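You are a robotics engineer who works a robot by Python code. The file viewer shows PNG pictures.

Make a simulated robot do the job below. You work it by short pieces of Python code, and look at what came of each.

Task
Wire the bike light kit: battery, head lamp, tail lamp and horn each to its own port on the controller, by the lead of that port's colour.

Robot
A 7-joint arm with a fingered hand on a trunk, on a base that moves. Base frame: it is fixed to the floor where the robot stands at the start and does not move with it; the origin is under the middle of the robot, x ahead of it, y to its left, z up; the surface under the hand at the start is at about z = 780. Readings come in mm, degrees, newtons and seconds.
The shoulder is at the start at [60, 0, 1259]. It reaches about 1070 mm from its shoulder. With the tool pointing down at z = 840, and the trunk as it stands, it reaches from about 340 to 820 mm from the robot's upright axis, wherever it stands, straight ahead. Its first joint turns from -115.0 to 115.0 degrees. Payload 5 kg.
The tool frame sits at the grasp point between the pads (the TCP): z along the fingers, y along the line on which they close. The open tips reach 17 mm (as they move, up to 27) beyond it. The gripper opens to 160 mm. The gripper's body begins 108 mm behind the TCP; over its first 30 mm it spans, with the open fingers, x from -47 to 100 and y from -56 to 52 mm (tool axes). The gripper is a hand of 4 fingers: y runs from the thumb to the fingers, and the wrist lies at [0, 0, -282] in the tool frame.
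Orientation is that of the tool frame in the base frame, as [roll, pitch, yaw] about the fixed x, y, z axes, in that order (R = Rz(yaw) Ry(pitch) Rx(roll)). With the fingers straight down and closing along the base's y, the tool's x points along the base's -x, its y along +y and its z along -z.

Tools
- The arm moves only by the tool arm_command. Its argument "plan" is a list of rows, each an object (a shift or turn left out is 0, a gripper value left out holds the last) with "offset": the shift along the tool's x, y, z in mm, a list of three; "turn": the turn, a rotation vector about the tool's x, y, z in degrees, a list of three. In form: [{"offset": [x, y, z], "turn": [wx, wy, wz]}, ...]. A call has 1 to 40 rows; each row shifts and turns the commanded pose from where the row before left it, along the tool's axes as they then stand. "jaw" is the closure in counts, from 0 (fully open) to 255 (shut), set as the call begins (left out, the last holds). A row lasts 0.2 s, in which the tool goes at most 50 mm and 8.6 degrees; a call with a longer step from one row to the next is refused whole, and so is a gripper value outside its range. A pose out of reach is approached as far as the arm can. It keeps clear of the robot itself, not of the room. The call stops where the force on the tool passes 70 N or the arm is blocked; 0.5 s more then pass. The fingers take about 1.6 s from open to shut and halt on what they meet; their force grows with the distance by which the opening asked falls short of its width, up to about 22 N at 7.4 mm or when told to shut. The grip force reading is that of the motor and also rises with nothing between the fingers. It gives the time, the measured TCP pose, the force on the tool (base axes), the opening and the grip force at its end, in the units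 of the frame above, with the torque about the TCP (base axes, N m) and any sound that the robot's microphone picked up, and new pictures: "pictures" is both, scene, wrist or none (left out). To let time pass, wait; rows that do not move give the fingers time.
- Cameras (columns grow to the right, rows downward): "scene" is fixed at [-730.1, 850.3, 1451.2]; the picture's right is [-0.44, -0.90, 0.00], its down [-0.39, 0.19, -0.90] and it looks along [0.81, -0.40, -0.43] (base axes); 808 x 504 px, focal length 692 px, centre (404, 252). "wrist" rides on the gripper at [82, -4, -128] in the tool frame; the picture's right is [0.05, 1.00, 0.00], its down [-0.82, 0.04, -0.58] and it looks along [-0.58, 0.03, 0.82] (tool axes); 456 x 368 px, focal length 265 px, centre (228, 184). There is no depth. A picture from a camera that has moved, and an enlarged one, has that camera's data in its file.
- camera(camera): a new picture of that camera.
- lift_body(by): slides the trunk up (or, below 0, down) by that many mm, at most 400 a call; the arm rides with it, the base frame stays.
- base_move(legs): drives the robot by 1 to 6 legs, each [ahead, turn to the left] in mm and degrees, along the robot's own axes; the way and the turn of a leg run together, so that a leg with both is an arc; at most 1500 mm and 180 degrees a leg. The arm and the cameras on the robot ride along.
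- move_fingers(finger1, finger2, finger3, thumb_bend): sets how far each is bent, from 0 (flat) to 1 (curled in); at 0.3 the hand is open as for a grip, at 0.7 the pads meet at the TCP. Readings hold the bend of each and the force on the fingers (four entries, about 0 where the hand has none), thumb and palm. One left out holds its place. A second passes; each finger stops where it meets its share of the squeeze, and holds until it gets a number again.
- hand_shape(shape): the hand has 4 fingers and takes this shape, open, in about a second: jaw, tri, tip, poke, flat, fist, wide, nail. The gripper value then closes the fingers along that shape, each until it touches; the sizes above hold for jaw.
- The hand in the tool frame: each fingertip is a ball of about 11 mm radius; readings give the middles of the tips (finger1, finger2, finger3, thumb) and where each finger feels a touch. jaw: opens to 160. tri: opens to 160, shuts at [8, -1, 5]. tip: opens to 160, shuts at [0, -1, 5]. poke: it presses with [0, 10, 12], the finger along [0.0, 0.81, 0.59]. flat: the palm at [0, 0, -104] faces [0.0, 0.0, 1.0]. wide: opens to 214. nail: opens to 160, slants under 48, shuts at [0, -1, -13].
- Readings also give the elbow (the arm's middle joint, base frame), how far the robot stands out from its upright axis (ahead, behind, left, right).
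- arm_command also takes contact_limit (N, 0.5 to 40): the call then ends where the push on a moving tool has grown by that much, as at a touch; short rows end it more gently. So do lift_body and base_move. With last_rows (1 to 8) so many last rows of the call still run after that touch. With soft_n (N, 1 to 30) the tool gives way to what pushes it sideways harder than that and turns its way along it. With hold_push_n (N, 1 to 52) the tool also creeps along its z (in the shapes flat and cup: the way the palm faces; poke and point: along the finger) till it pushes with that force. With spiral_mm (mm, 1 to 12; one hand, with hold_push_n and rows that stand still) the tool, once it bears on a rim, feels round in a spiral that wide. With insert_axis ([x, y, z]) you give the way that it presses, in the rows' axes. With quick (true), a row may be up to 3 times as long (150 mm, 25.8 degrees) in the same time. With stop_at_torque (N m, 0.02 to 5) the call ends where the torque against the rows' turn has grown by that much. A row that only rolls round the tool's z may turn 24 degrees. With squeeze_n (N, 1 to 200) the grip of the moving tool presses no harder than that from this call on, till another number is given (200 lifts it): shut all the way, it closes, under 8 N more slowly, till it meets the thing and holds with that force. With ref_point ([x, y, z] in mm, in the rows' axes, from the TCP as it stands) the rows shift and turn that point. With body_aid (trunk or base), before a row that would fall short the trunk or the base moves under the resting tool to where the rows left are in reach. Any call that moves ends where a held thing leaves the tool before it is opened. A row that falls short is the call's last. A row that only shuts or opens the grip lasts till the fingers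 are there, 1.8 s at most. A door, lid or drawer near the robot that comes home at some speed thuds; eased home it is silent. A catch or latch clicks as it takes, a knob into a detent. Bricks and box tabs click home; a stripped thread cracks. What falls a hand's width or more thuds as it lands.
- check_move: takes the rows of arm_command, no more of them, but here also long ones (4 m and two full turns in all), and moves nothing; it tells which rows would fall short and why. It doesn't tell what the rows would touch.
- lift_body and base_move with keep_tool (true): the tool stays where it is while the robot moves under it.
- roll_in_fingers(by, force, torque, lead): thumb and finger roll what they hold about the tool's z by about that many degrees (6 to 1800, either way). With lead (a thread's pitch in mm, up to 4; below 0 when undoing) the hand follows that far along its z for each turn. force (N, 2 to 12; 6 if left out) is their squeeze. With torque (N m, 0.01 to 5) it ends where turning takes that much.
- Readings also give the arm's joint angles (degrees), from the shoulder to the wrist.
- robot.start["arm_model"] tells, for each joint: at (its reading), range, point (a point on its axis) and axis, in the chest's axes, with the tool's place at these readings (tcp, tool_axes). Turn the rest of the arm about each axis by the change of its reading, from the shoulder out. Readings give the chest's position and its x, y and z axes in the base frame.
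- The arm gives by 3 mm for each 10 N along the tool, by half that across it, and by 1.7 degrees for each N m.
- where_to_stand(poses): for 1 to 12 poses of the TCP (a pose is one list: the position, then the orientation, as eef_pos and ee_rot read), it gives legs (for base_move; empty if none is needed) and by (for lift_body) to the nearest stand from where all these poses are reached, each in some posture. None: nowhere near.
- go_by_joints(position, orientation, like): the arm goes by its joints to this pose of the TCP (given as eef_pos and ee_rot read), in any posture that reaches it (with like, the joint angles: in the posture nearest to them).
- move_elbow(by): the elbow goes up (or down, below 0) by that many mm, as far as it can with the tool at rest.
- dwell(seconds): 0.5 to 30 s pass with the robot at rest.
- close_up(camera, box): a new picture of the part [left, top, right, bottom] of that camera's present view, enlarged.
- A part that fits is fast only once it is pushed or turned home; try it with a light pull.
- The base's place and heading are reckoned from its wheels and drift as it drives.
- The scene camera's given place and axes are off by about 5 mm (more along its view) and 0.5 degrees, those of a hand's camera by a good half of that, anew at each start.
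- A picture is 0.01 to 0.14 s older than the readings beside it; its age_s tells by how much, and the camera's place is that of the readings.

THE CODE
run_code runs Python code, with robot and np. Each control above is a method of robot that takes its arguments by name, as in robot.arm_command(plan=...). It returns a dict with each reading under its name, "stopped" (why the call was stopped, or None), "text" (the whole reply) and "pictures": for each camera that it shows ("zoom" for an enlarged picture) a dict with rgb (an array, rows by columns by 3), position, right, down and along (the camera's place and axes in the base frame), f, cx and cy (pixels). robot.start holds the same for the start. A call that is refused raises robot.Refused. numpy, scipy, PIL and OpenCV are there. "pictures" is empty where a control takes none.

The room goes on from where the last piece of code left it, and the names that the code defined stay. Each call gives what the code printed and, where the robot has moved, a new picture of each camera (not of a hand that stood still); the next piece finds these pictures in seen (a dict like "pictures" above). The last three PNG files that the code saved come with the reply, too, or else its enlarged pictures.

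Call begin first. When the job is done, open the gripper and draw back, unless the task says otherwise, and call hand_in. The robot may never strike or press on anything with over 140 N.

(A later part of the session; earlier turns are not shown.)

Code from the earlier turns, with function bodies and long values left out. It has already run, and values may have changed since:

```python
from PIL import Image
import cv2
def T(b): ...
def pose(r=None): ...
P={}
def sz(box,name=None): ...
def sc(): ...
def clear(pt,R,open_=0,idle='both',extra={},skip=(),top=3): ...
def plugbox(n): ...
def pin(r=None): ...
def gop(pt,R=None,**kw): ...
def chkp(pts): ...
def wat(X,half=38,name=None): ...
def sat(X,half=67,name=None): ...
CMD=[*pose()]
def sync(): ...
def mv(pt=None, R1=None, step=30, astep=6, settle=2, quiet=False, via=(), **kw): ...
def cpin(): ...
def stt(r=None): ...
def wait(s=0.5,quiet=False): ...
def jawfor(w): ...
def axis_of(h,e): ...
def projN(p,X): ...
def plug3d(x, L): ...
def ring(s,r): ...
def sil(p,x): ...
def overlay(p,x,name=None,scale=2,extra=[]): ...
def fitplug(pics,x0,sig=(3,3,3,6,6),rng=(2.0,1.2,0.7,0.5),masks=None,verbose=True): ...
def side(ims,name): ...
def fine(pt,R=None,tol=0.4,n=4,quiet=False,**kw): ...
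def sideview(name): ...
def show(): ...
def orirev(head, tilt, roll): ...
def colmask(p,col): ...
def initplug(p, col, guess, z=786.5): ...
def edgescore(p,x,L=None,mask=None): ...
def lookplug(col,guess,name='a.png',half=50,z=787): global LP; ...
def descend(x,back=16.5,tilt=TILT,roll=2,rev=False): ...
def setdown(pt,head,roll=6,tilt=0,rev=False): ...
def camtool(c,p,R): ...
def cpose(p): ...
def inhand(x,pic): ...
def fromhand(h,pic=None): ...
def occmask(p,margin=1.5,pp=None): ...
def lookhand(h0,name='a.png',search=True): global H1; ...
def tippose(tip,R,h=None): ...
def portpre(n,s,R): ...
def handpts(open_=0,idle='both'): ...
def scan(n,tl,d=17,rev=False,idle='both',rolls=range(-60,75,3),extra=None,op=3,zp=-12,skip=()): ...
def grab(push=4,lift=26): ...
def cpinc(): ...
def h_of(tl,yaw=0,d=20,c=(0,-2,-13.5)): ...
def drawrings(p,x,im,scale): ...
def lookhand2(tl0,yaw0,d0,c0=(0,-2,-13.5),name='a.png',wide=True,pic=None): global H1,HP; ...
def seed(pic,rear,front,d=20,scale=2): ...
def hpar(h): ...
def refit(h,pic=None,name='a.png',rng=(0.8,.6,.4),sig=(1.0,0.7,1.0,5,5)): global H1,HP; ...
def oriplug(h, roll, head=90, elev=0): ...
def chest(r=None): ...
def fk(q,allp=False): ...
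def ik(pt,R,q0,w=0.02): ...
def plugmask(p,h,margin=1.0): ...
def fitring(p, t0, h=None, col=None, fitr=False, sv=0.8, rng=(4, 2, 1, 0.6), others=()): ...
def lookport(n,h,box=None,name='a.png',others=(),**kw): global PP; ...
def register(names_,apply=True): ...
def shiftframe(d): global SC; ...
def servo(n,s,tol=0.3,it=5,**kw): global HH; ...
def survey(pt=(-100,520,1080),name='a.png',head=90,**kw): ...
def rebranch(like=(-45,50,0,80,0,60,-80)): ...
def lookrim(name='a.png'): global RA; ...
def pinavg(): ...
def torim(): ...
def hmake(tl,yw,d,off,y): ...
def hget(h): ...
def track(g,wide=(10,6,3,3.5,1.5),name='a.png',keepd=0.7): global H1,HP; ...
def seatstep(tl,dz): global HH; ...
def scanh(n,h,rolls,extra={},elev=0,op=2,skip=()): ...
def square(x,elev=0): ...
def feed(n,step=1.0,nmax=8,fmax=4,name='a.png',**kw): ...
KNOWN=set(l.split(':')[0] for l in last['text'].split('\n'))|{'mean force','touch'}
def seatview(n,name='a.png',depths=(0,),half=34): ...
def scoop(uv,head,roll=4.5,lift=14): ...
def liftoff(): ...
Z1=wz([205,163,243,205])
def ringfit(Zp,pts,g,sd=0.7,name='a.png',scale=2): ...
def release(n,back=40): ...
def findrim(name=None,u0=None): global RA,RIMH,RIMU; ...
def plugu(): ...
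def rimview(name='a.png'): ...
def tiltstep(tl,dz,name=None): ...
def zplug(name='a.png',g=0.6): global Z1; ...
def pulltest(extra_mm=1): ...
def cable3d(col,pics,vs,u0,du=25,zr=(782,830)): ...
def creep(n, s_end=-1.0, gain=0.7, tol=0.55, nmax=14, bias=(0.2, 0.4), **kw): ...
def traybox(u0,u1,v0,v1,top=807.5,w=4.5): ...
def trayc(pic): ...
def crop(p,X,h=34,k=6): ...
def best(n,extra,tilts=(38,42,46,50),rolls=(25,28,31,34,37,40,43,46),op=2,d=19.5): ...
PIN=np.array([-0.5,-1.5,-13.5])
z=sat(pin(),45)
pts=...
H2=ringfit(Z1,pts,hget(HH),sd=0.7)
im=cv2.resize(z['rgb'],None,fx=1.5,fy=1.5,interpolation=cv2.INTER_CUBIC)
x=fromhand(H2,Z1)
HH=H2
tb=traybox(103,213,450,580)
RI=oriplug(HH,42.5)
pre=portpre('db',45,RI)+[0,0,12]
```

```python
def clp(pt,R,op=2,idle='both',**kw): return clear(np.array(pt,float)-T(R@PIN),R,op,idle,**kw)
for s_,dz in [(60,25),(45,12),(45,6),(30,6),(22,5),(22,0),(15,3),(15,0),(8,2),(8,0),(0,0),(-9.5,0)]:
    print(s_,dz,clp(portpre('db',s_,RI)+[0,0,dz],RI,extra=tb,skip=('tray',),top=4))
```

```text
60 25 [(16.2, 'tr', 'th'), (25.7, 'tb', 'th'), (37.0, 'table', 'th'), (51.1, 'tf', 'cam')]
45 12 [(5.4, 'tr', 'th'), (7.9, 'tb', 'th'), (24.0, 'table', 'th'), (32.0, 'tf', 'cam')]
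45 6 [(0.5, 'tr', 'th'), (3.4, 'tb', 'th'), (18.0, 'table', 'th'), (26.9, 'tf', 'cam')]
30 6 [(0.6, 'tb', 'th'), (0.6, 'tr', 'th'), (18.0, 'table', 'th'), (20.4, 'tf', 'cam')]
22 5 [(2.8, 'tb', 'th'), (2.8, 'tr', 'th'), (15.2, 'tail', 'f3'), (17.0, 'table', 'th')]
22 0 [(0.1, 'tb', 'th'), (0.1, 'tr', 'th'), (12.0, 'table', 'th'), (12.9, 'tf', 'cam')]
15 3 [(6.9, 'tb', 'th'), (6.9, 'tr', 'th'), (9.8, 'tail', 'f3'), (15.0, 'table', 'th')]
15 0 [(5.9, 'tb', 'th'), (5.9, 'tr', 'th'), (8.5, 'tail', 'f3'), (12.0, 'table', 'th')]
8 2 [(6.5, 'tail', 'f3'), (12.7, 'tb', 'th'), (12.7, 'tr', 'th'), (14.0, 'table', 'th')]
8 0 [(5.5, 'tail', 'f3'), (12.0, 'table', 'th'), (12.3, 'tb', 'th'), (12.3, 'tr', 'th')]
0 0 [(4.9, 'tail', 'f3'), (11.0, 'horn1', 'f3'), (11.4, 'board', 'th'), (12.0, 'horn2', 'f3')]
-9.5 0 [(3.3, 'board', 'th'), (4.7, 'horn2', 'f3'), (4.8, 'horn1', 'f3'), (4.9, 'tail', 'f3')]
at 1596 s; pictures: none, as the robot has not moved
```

```python
pre=portpre('db',45,RI)+[0,0,17]
mv([175,545,880],RI,step=10,astep=4,quiet=True)
mv(pre,RI,step=6,contact_limit=3);show()
KW={}
e,t,x=lookport('db',HH,sv=2.5,name='c.png',**KW)
zplug('a.png')
z=sat([150,560,820],100);Image.fromarray(z['rgb']).save('b.png')
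```

```text
t 1600.7 pin [194.14 566.9  849.16] err [-1.63 -1.26  0.68] [ 0.08 -0.38  0.06] F [-0.35 -0.36  0.4 ] w 5.9 gf 9.3 ff [0.0, 9.2, 0.1, 0.0, 9.4, 0.0]  {'touch': [None, [0.9, 5.1, -11.1], None, [0.7, -6.7, -12.7]]}
nail [[30.0, 94.8, 5.1], [-0.1, 12.4, -12.7], [-29.9, 94.9, 3.7], [0.1, -17.5, -13.7]] w 5.9 gf 9.3 [0.0, 9.2, 0.1, 0.0, 9.4, 0.0] [None, [0.9, 5.1, -11.1], None, [0.7, -6.7, -12.7]]
ring [194.33 639.89 832.33  12.69] n 0 tip [193.24 594.26 852.09] head 90.0 elev 0.0 ring-tip [  1.09  45.62 -19.76]
at 1601 s; pictures: scene, wrist, c.png, a.png, b.png
```

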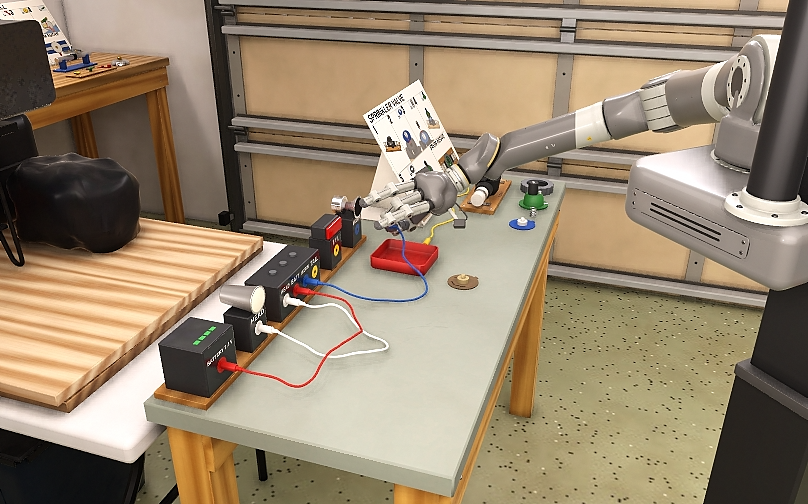

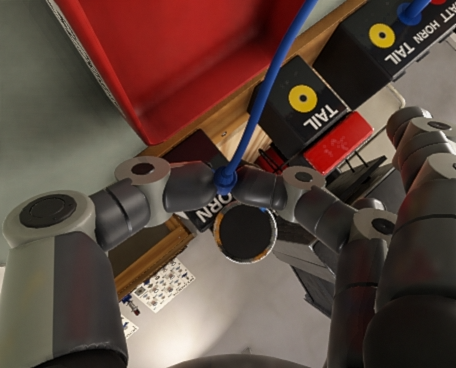

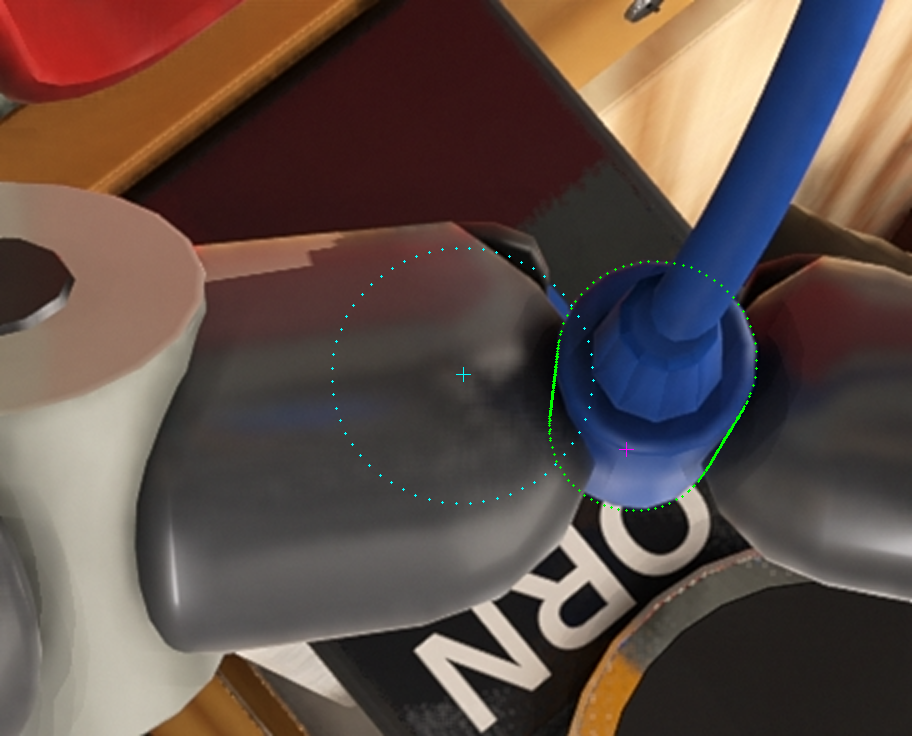

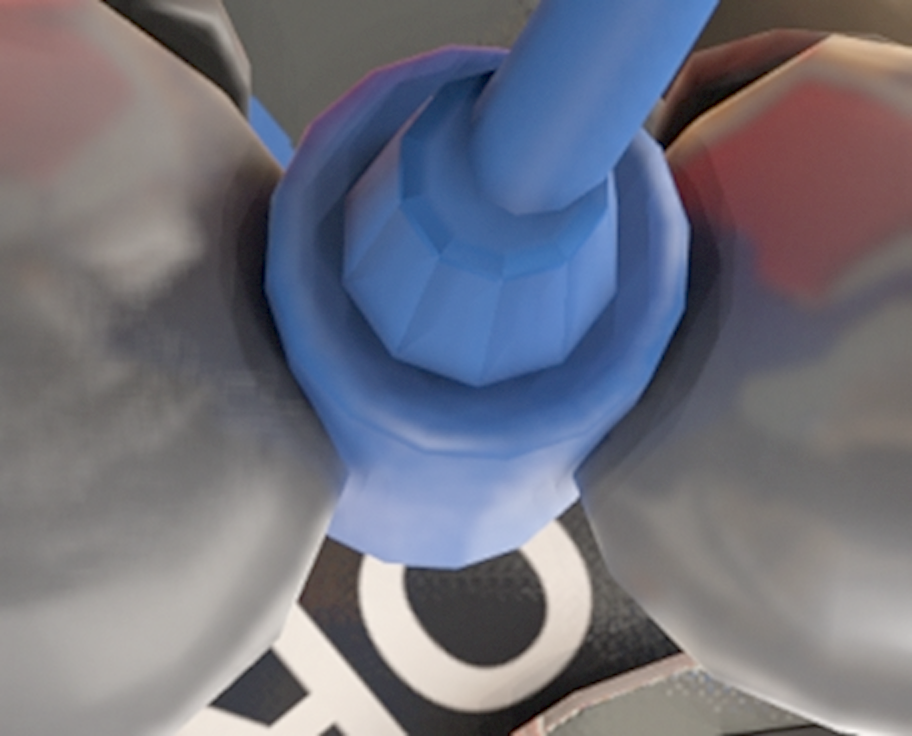

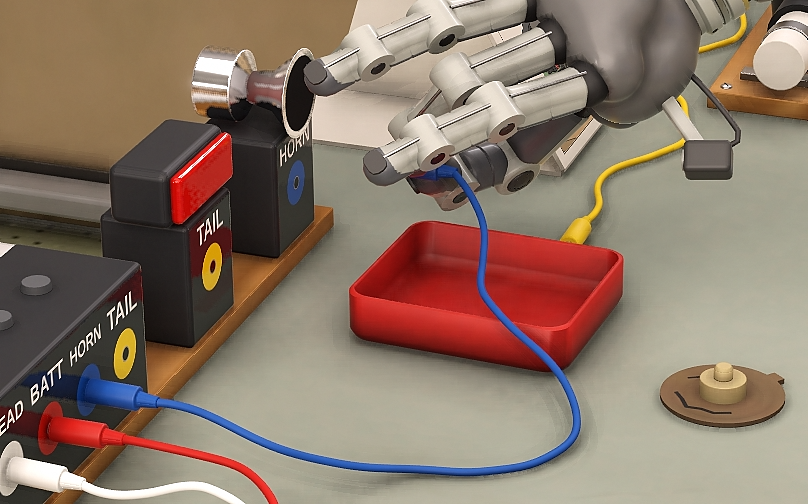

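```python
g=hget(HH).copy()
pts={k:[(a,b-4) for a,b in v] for k,v in pts.items()}
HH=ringfit(Z1,pts,g,sd=0.3,name=None)
mv(cpin()+[0.5,22,-8],step=3,contact_limit=2.5)
mv(cpin()+[0,9,-8],step=2,contact_limit=2.5)
e,t,x=lookport('db',HH,sv=2.5,name='a.png',**KW)
z=sat([165,620,850],60);Image.fromarray(z['rgb']).save('b.png')
```

```text
tilt 45.0 yaw -2.6 d 17.1 off -1.0 y 0.2 tip [-19.06  -1.02   5.67] res [-0.04 -0.08 -0.1  -0.05 -0.1  -0.1  -0.18 -0.   -0.    0.1   0.06  0.06 -0.02  0.11  0.1   0.02  0.04 -0.03 -0.03  0.04  0.07 -0.04 -0.04 -0.03
  0.01  0.04]
t 1602.9 pin [195.3  589.11 840.46] err [-0.97 -1.04 -0.02] [ 0.08 -0.38  0.06] F [-0.14 -0.43  0.3 ] w 5.9 gf 9.8 ff [0.0, 9.2, 0.1, 0.1, 9.5, 0.0]  {'touch': [None, [1.5, 4.7, -10.5], None, [1.3, -6.1, -12.9]]}
t 1604.9 pin [196.11 598.39 833.16] err [-0.16 -0.77  0.68] [ 0.08 -0.38  0.06] F [-0.14  0.14 -0.4 ] w 5.9 gf 10.0 ff [0.0, 9.3, 0.1, 0.1, 9.5, 0.0]  {'touch': [None, [0.9, 4.7, -10.4], None, [1.0, -5.8, -12.8]]}
ring [193.66 640.4  831.95  12.69] n 47 tip [193.52 624.72 834.74] head 90.0 elev -0.0 ring-tip [ 0.14 15.68 -2.79]
at 1605 s; pictures: scene, wrist, a.png, b.png
```

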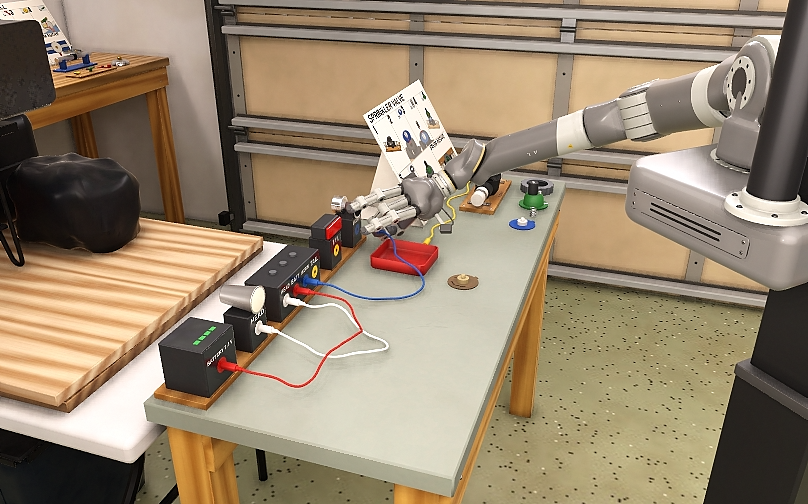

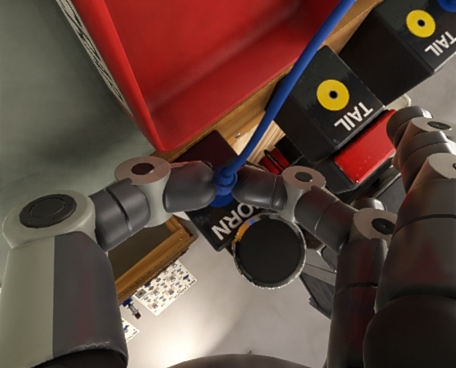

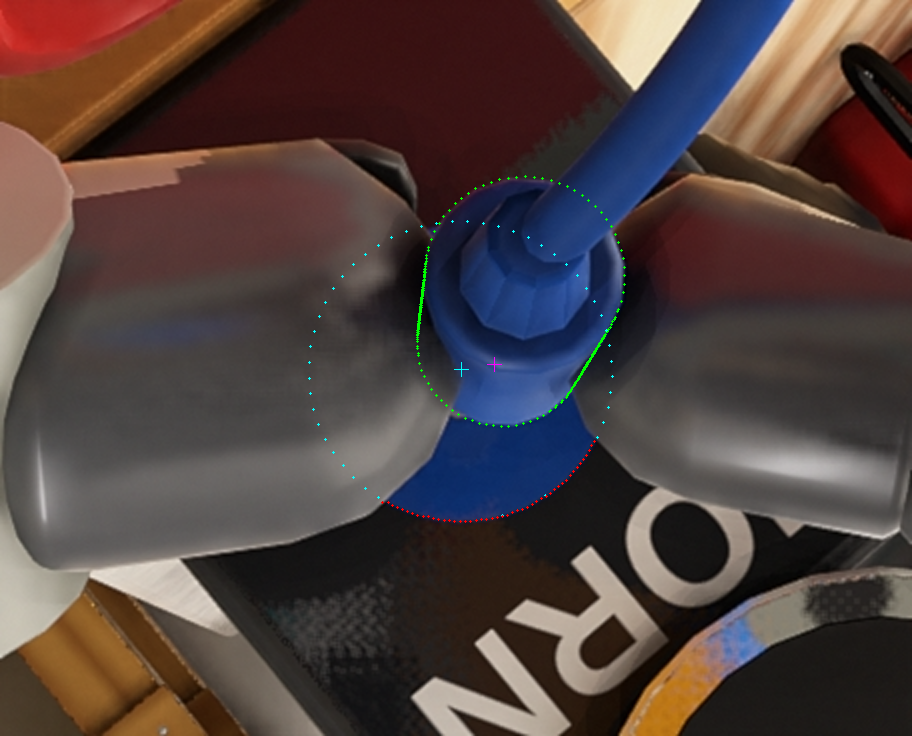

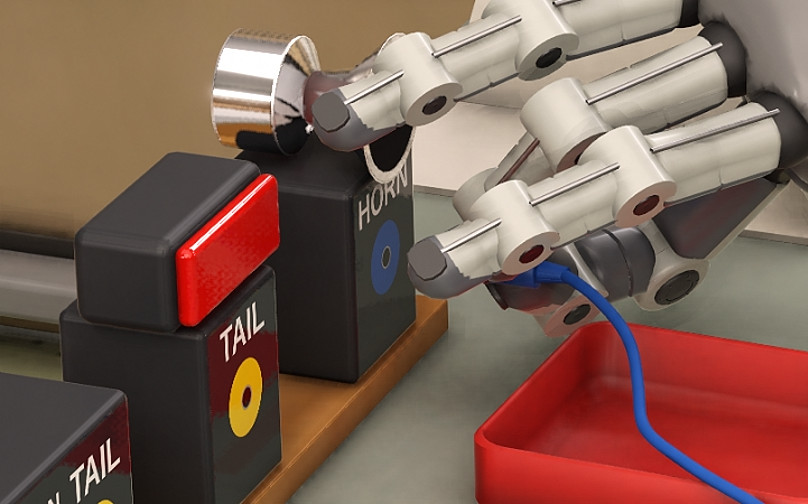

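```python
mv(cpin()+[e[0]*0.8,e[1]-7.5,e[2]*0.8],step=2,contact_limit=2.5,quiet=True)
creep('db',**KW)
z=sat([175,620,850],50);Image.fromarray(z['rgb']).save('b.png')
```

```text
ring [193.12 640.26 830.48  12.69] n 46 tip [192.73 634.32 831.55] head 90.0 elev 0.0 ring-tip [ 0.39  5.94 -1.07]
ring [193.54 639.44 830.53  12.69] n 49 tip [193.05 636.   829.91] head 90.1 elev -0.0 ring-tip [0.49 3.44 0.62]
ring [194.34 639.19 831.13  12.69] n 47 tip [193.2  637.34 831.39] head 90.1 elev -0.0 ring-tip [ 1.14  1.85 -0.26]
ring [192.39 639.7  831.4   12.69] n 48 tip [192.61 637.28 830.47] head 90.0 elev -0.0 ring-tip [-0.22  2.42  0.93]
ring [193.34 639.86 830.3   12.69] n 46 tip [193.15 638.25 829.96] head 90.1 elev -0.0 ring-tip [0.19 1.61 0.34]
ring [193.21 639.68 830.94  12.69] n 46 tip [193.49 641.18 830.  ] head 90.0 elev -0.0 ring-tip [-0.28 -1.5   0.94]
at 1612 s; pictures: scene, wrist, a.png, b.png
```

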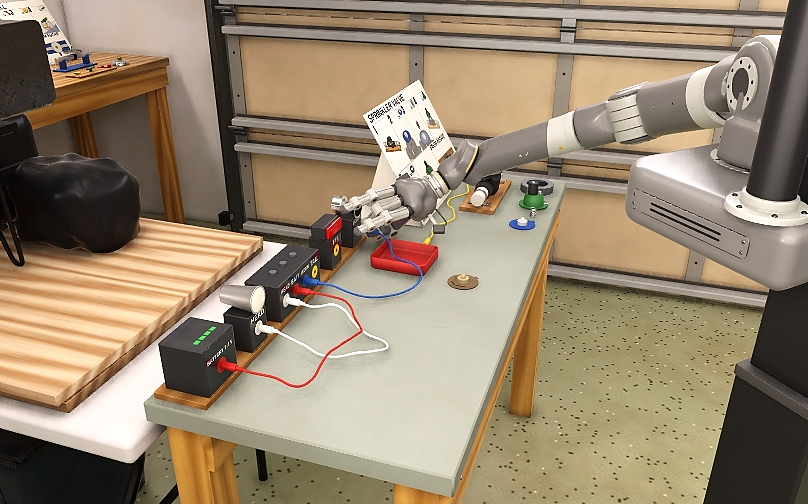

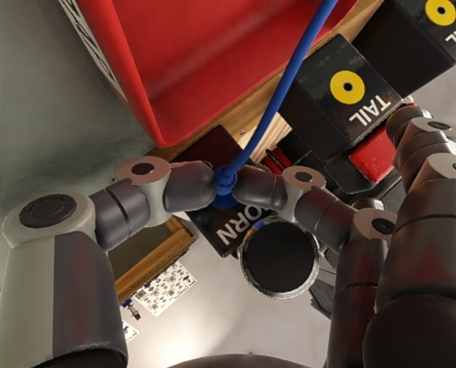

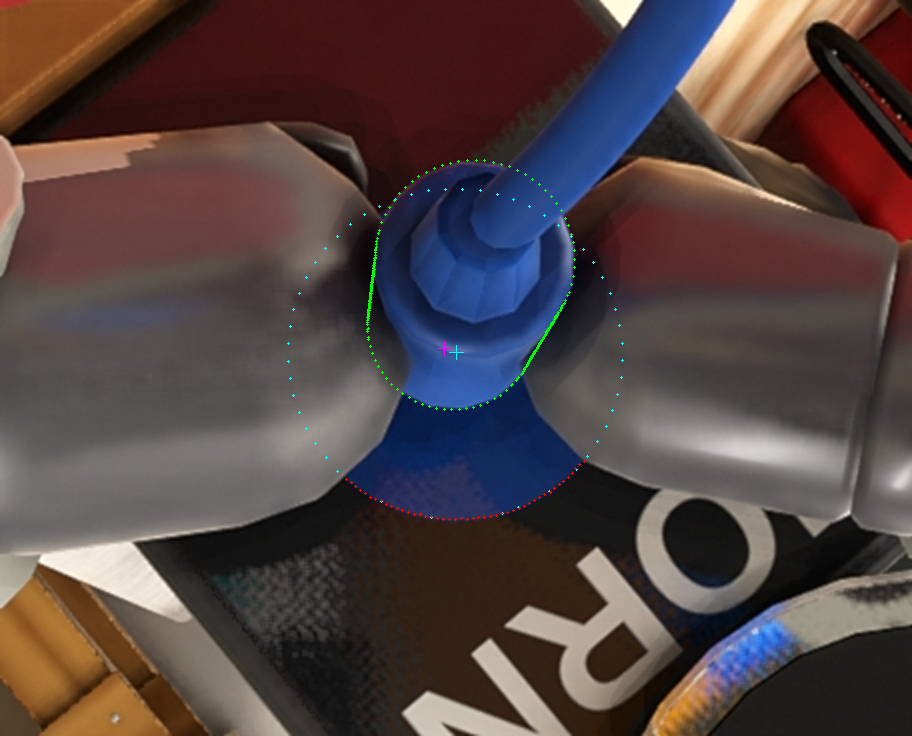

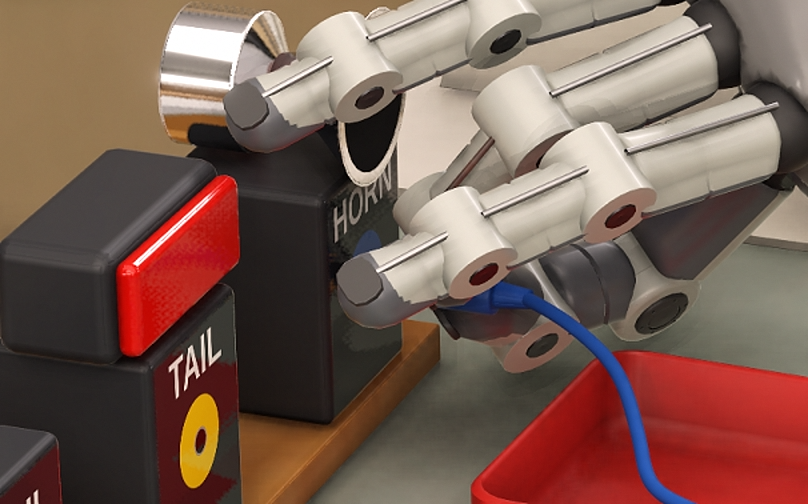

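```python
mv(cpin()+[-0.3,0,0.4],step=1,settle=2,quiet=True)
feed('db',step=1.0,nmax=8,fmax=6.0,**KW)
z=seatview('db',name='b.png',depths=(0,5),half=24)
```

```text
ring [193.21 639.54 830.92  12.69] n 46 tip [193.4  641.82 829.91] head 90.0 elev -0.0 ring-tip [-0.2  -2.28  1.01]
   F [ 0.05  0.12 -0.27] ff [0.0, 9.2, 0.1, 0.1, 9.5, 0.0] w 5.9 [None, [1.7, 5.3, -11.1], None, [0.8, -6.9, -13.3]] []
ring [193.58 639.75 830.91  12.69] n 45 tip [193.42 642.62 830.49] head 90.0 elev 0.0 ring-tip [ 0.16 -2.87  0.42]
   F [-0.26  0.16 -0.34] ff [0.0, 9.2, 0.0, 0.0, 9.4, 0.0] w 5.9 [None, [0.2, 4.6, -10.7], None, [0.9, -6.6, -13.6]] []
ring [194.32 639.2  830.65  12.69] n 43 tip [194.79 643.53 830.05] head 90.0 elev 0.0 ring-tip [-0.47 -4.33  0.61]
   F [-0.06 -0.22 -0.36] ff [0.0, 9.2, 0.0, 0.0, 9.5, 0.0] w 5.9 [None, [1.2, 4.7, -10.7], None, [1.7, -7.6, -12.4]] []
ring [193.77 642.95 830.86  12.69] n 45 tip [194.35 645.23 831.41] head 90.1 elev 0.1 ring-tip [-0.58 -2.29 -0.56]
   F [-0.4  -0.27 -0.64] ff [0.0, 8.6, 0.0, 0.0, 9.0, 0.0] w 6.1 [None, [0.8, 5.1, -11.5], None, [1.3, -7.4, -12.7]] []
ring [194.52 642.75 831.99  12.69] n 45 tip [194.87 645.6  832.26] head 90.0 elev 0.0 ring-tip [-0.35 -2.85 -0.27]
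   F [ 0.04 -1.26 -0.04] ff [0.0, 9.0, 0.0, 0.0, 9.3, 0.1] w 6.4 [None, [0.9, 5.2, -12.4], None, [0.8, -7.1, -13.5]] []
ring [194.58 642.57 832.    12.69] n 43 tip [194.74 646.03 832.1 ] head 90.0 elev 0.1 ring-tip [-0.16 -3.46 -0.1 ]
   F [ 0.17 -1.83 -0.25] ff [0.0, 9.6, 0.0, 0.0, 9.9, 0.0] w 6.4 [None, [1.2, 4.7, -12.3], None, [1.6, -6.8, -13.2]] []
ring [193.07 643.38 831.33  12.69] n 42 tip [193.31 647.46 831.65] head 90.1 elev 0.0 ring-tip [-0.25 -4.09 -0.32]
   F [ 0.11 -2.98 -0.51] ff [0.0, 17.6, 0.0, 0.0, 18.2, 0.0] w 5.7 [None, [-1.0, 5.5, -9.1], None, [-1.0, -7.1, -10.1]] []
ring [193.01 643.32 831.36  12.69] n 43 tip [193.28 648.17 831.66] head 90.1 elev 0.0 ring-tip [-0.28 -4.85 -0.29]
   F [-0.14 -3.86 -0.84] ff [0.1, 18.9, 0.0, 0.1, 19.2, 0.0] w 5.6 [None, [-2.0, 5.3, -8.1], None, [-2.8, -6.8, -9.6]] []
at 1623 s; pictures: scene, wrist, a.png, b.png
```

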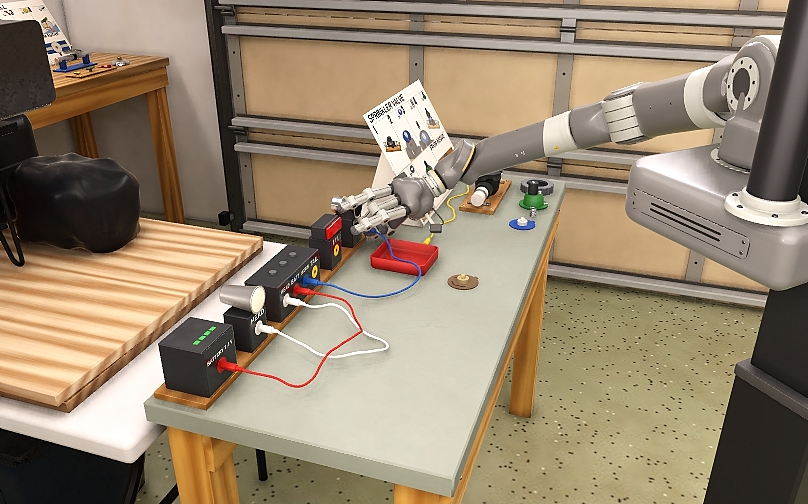

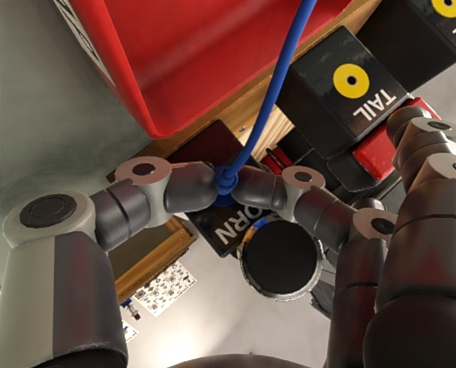

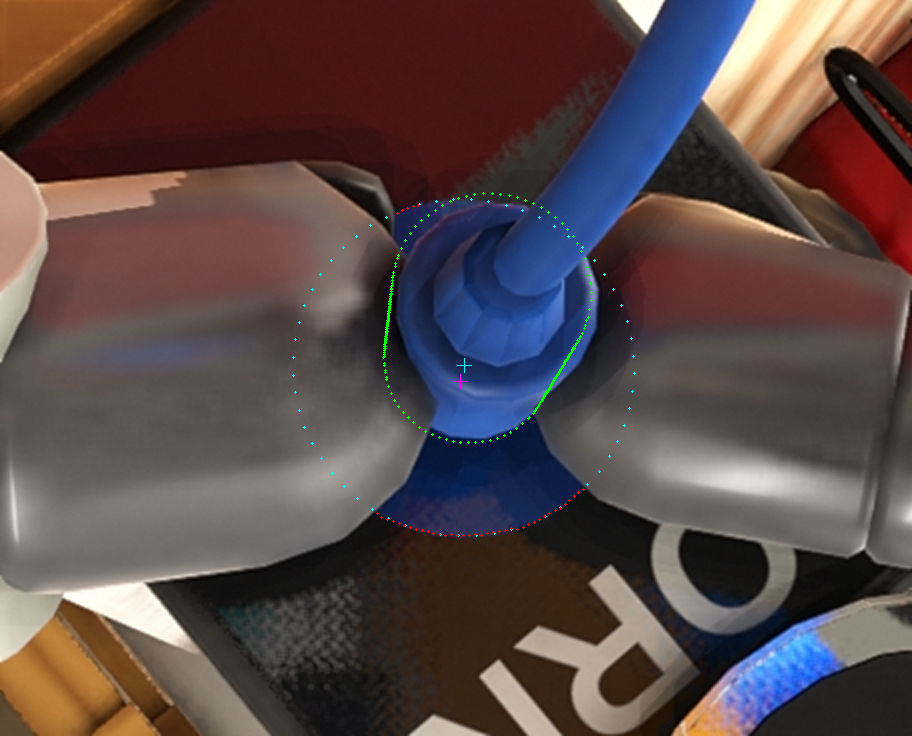

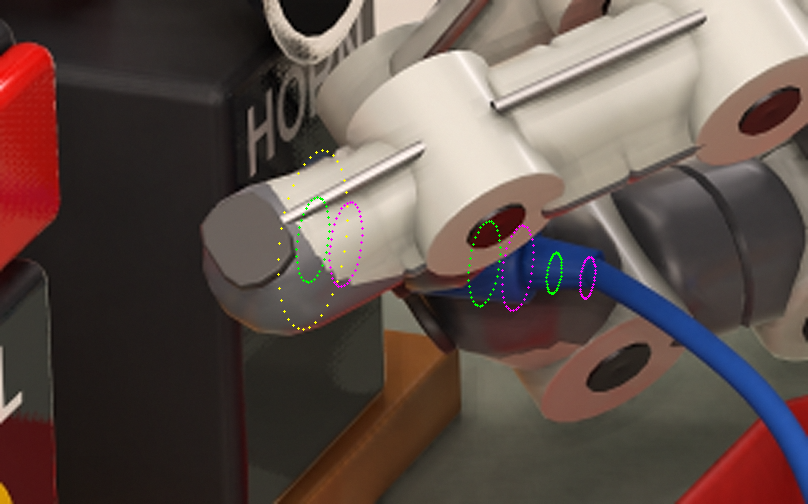

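```python
feed('db',step=1.0,nmax=4,fmax=6.6,**KW)
z=seatview('db',name='b.png',depths=(0,5),half=24)
zplug('c.png')
```

```text
ring [193.07 643.68 831.86  12.69] n 43 tip [193.31 649.26 832.09] head 90.0 elev 0.1 ring-tip [-0.24 -5.57 -0.23]
   F [ 0.46 -4.34 -0.57] ff [0.0, 18.9, 0.0, 0.0, 19.8, 0.0] w 5.6 [None, [-0.2, 5.3, -9.2], None, [-2.1, -7.0, -8.5]] []
ring [193.1  642.76 830.54  12.69] n 42 tip [193.27 649.07 830.59] head 90.0 elev 0.2 ring-tip [-0.17 -6.31 -0.05]
   F [ 0.67 -6.72  0.71] ff [0.1, 20.2, 0.0, 0.0, 19.8, 0.0] w 5.7 [None, [-2.4, 5.2, -8.8], None, [-2.2, -7.6, -8.6]] []
at 1625 s; pictures: scene, wrist, a.png, b.png, c.png
```

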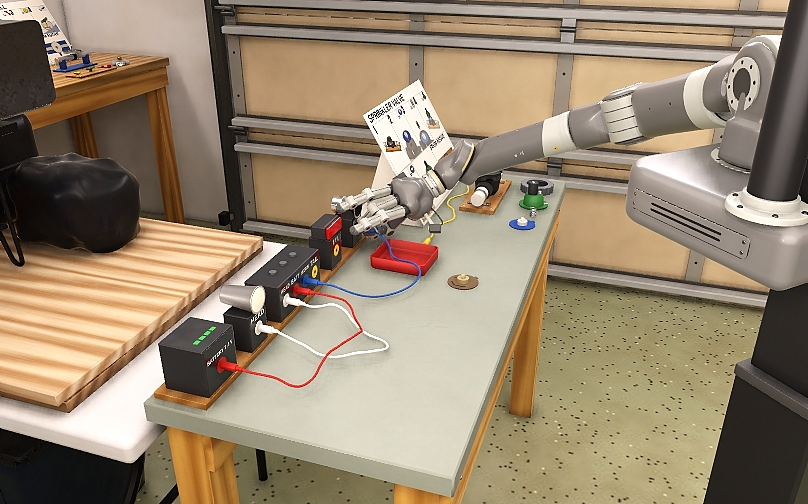

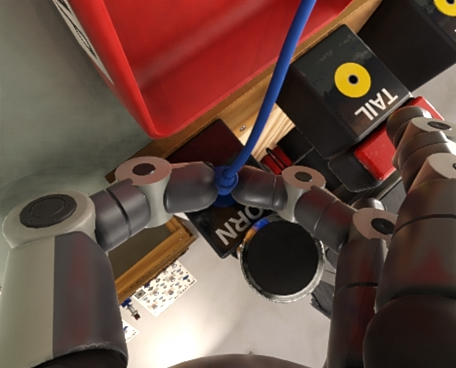

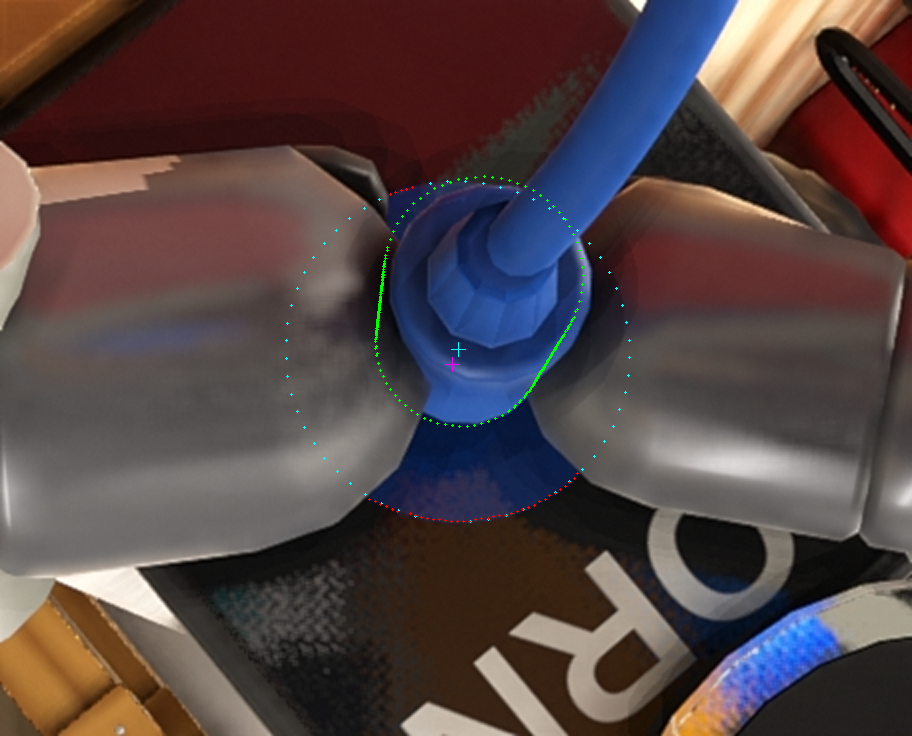

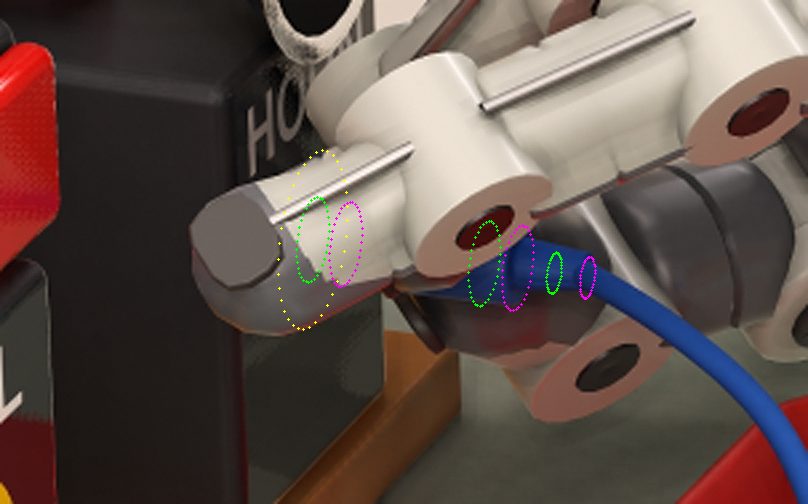

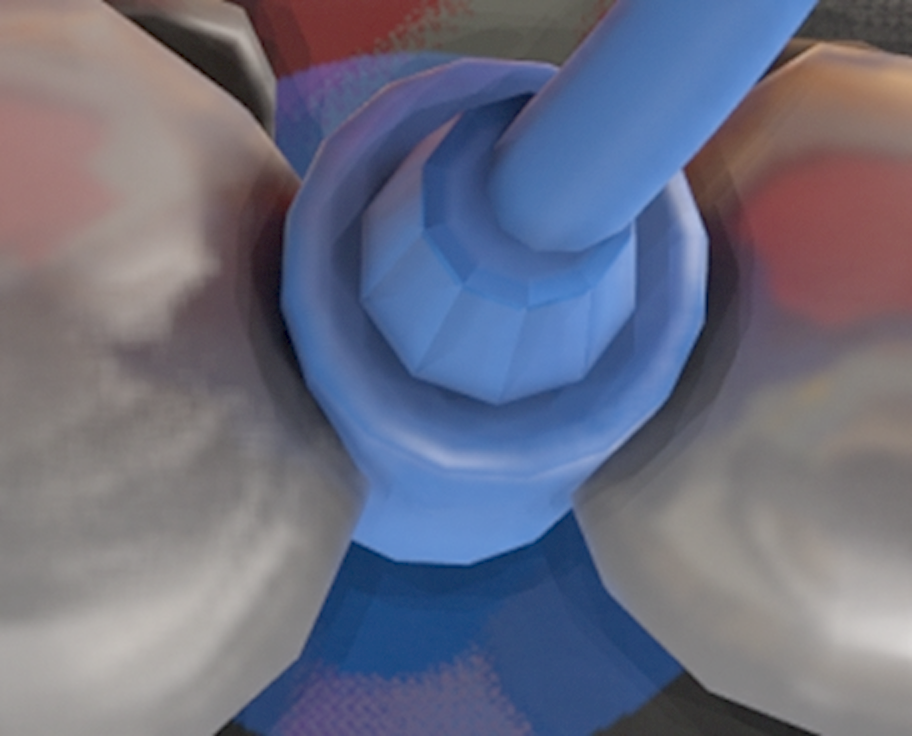

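```python
Fp=0
for i in range(6):
    r=mv(cpin()+[0,0.7,0],step=0.7,settle=3,quiet=True)
    F=T(r['mean force']);extra=[l for l in r['text'].split('\n') if l.split(':')[0] not in KNOWN]
    print(pinavg(),F,r['finger forces'],r.get('touch'),extra)
    if extra or -F[1]<Fp-0.8 or -F[1]>12:break
    Fp=max(Fp,-F[1])
z=seatview('db',name='b.png',depths=(0,5),half=24)
zplug('c.png')
```

```text
[195.06 621.93 830.66] [ 0.62 -6.74 -0.62] [0.0, 19.9, 0.0, 0.1, 20.5, 0.0] [None, [-1.8, 5.1, -9.5], None, [-1.9, -6.7, -9.3]] []
[195.1  621.96 830.66] [ 0.81 -6.86 -0.35] [0.1, 19.7, 0.1, 0.0, 20.4, 0.0] [None, [-1.7, 4.6, -8.8], None, [-1.9, -7.1, -9.1]] []
[195.12 622.2  830.69] [ 0.53 -6.46 -0.66] [0.0, 19.8, 0.0, 0.0, 20.5, 0.1] [None, [-1.8, 5.1, -9.1], None, [-2.0, -6.7, -9.6]] []
[194.97 623.49 830.74] [ 0.84 -8.7  -0.32] [0.0, 20.0, 0.0, 0.0, 21.1, 0.1] [None, [-2.7, 5.3, -9.0], None, [-1.5, -7.0, -8.6]] []
[195.21 623.13 830.46] [-0.14 -9.64 -0.02] [0.0, 20.5, 0.1, 0.1, 20.8, 0.0] [None, [-1.5, 5.1, -8.2], None, [-1.9, -7.0, -8.4]] []
[195.27 623.33 830.68] [-0.62 -9.77 -1.71] [0.0, 20.3, 0.0, 0.1, 21.0, 0.0] [None, [-1.9, 4.9, -8.8], None, [-2.9, -6.6, -9.6]] []
at 1631 s; pictures: scene, wrist, b.png, c.png
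```

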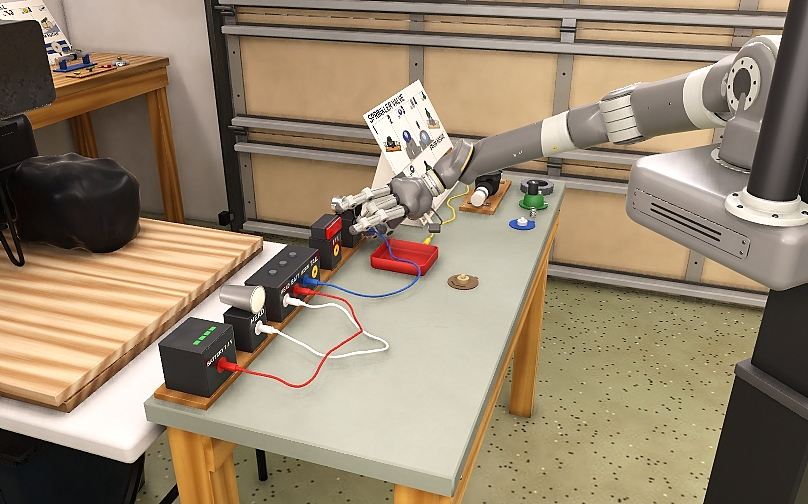

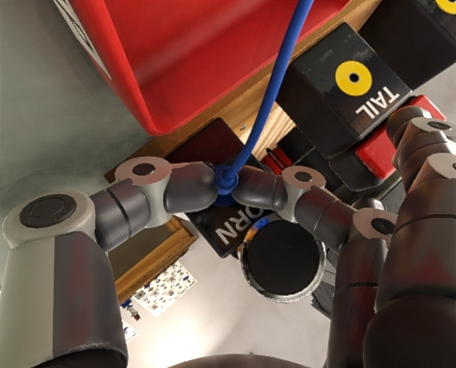

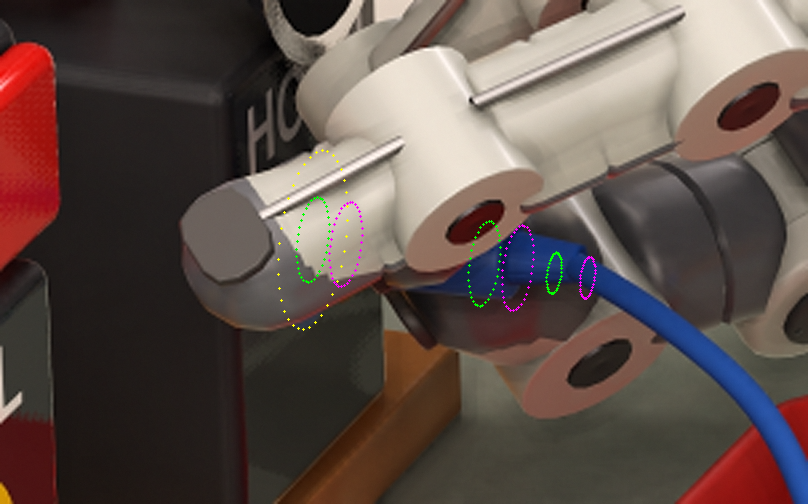

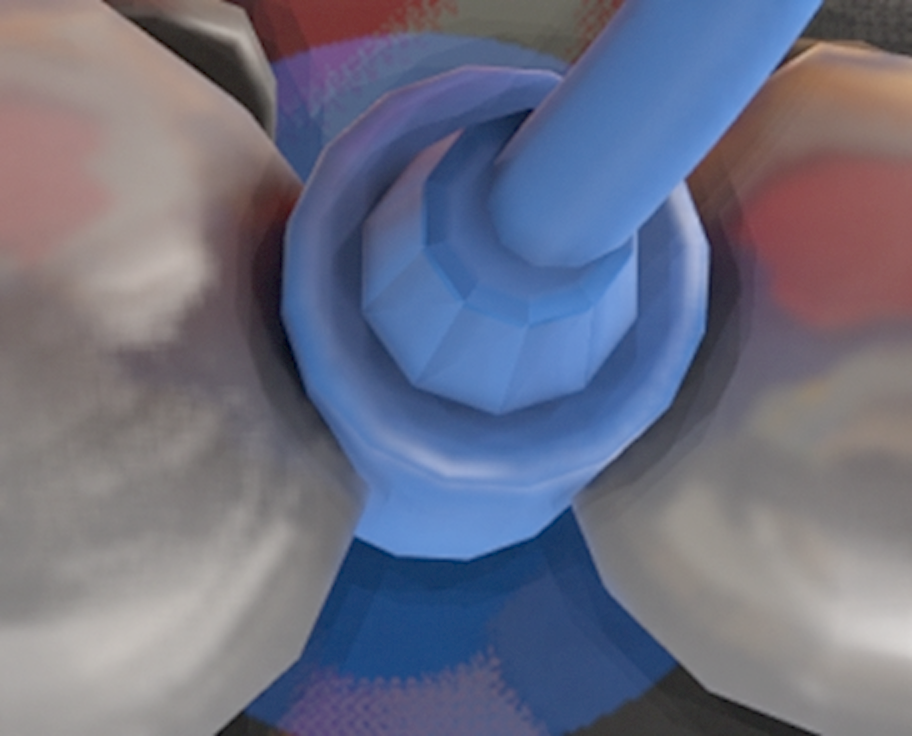

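```python
r=mv(cpin()+[-0.4,0,-0.9],step=1,settle=3,quiet=True);print(pinavg(),T(r['mean force']),[l for l in r['text'].split('\n') if l.split(':')[0] not in KNOWN])
Fp=-T(r['mean force'])[1]
for i in range(4):
    if Fp<7.5:break
    r=mv(cpin()+[0,0.6,0],step=0.7,settle=3,quiet=True)
    F=T(r['mean force']);extra=[l for l in r['text'].split('\n') if l.split(':')[0] not in KNOWN]
    print(pinavg(),F,r['finger forces'],r.get('touch'),extra)
    if extra or -F[1]<Fp-0.8 or -F[1]>12.5:break
    Fp=max(Fp,-F[1])
z=seatview('db',name='b.png',depths=(0,5),half=24)
zplug('c.png')
```

```text
[195.26 625.31 830.08] [-0.57 -7.83 -0.83] []
[195.26 625.31 830.14] [-1.22 -8.05 -0.89] [0.0, 20.7, 0.0, 0.1, 20.6, 0.0] [None, [-2.1, 4.8, -9.0], None, [-1.8, -6.7, -9.2]] []
[195.79 626.3  830.4 ] [ 0.23 -8.39 -0.45] [0.0, 20.6, 0.0, 0.0, 21.2, 0.0] [None, [-2.2, 5.5, -7.8], None, [-2.9, -6.2, -8.9]] []
[195.8  626.72 830.57] [ 0.87 -7.97 -2.02] [0.0, 19.9, 0.0, 0.0, 21.7, 0.1] [None, [-2.0, 5.4, -9.0], None, [-2.2, -6.5, -8.9]] ['heard: snap']
at 1635 s; pictures: scene, wrist, b.png, c.png
```

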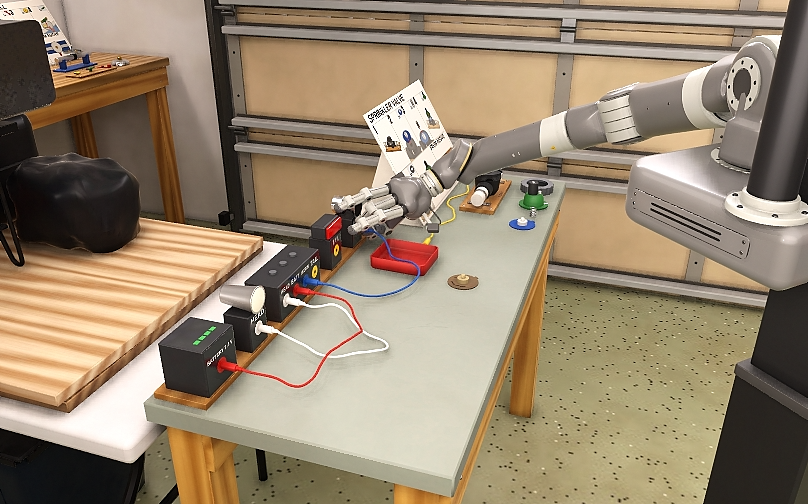

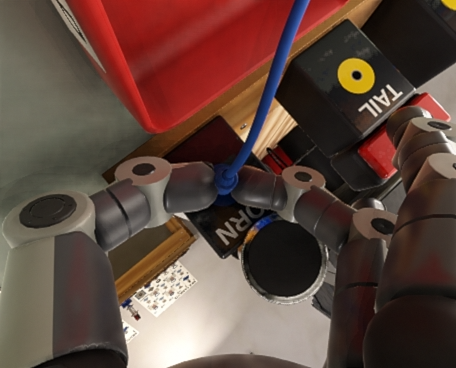

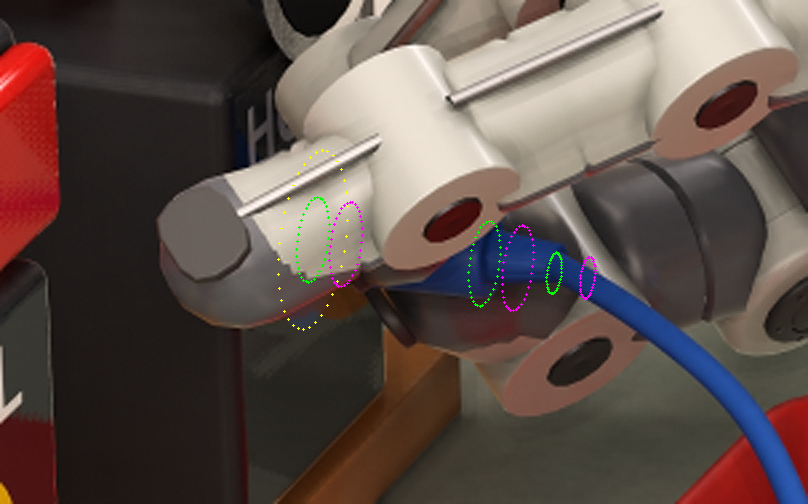

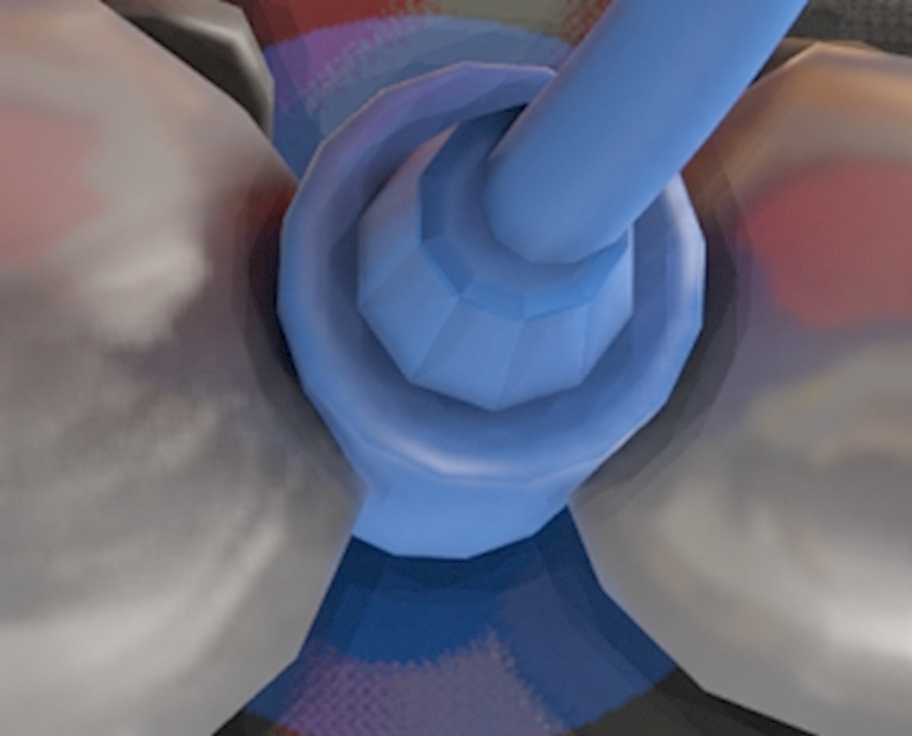

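```python
mv(cpin()+[0,0,-0.6],step=1,settle=2,quiet=True)
pulltest()
z=seatview('db',name='b.png',depths=(0,5),half=24)
zT=T(CMD[1][:,2])
for b_ in (0,10,20,30,40): print(b_,clp(pin()-b_*zT,pose()[1],8,'both',extra=tb,skip=('tray',),top=4))
```

```text
push [195.15 627.43 830.44] [ 0.27 -8.11  0.62]
[195.03 627.46 830.44] [ 1.89 -5.75  1.02] []
[195.03 627.32 830.44] [ 1.08 -3.25  1.15] []
[195.27 626.43 828.55] [ 1.66 -0.21  2.09] []
[195.21 626.37 828.35] [1.21 0.32 2.74] []
[193.87 626.28 828.55] [1.25 3.44 2.52] []
[1.08 1.06 1.55]
0 [(-3.7, 'board', 'th'), (0.9, 'hornb', 'th'), (1.3, 'tail', 'f3'), (2.0, 'horn1', 'f3')]
10 [(4.9, 'board', 'th'), (6.3, 'horn1', 'f3'), (6.5, 'horn2', 'f3'), (8.0, 'hornb', 'th')]
20 [(10.2, 'horn2', 'f3'), (11.0, 'horn1', 'f3'), (12.0, 'horn3', 'f3'), (13.5, 'board', 'th')]
30 [(14.3, 'horn2', 'f3'), (15.2, 'horn1', 'f3'), (15.9, 'horn3', 'f3'), (18.4, 'horn0', 'f3')]
40 [(18.3, 'horn2', 'f3'), (19.4, 'horn1', 'f3'), (19.5, 'horn3', 'f3'), (22.4, 'horn4', 'f3')]
at 1644 s; pictures: scene, wrist, b.png
```

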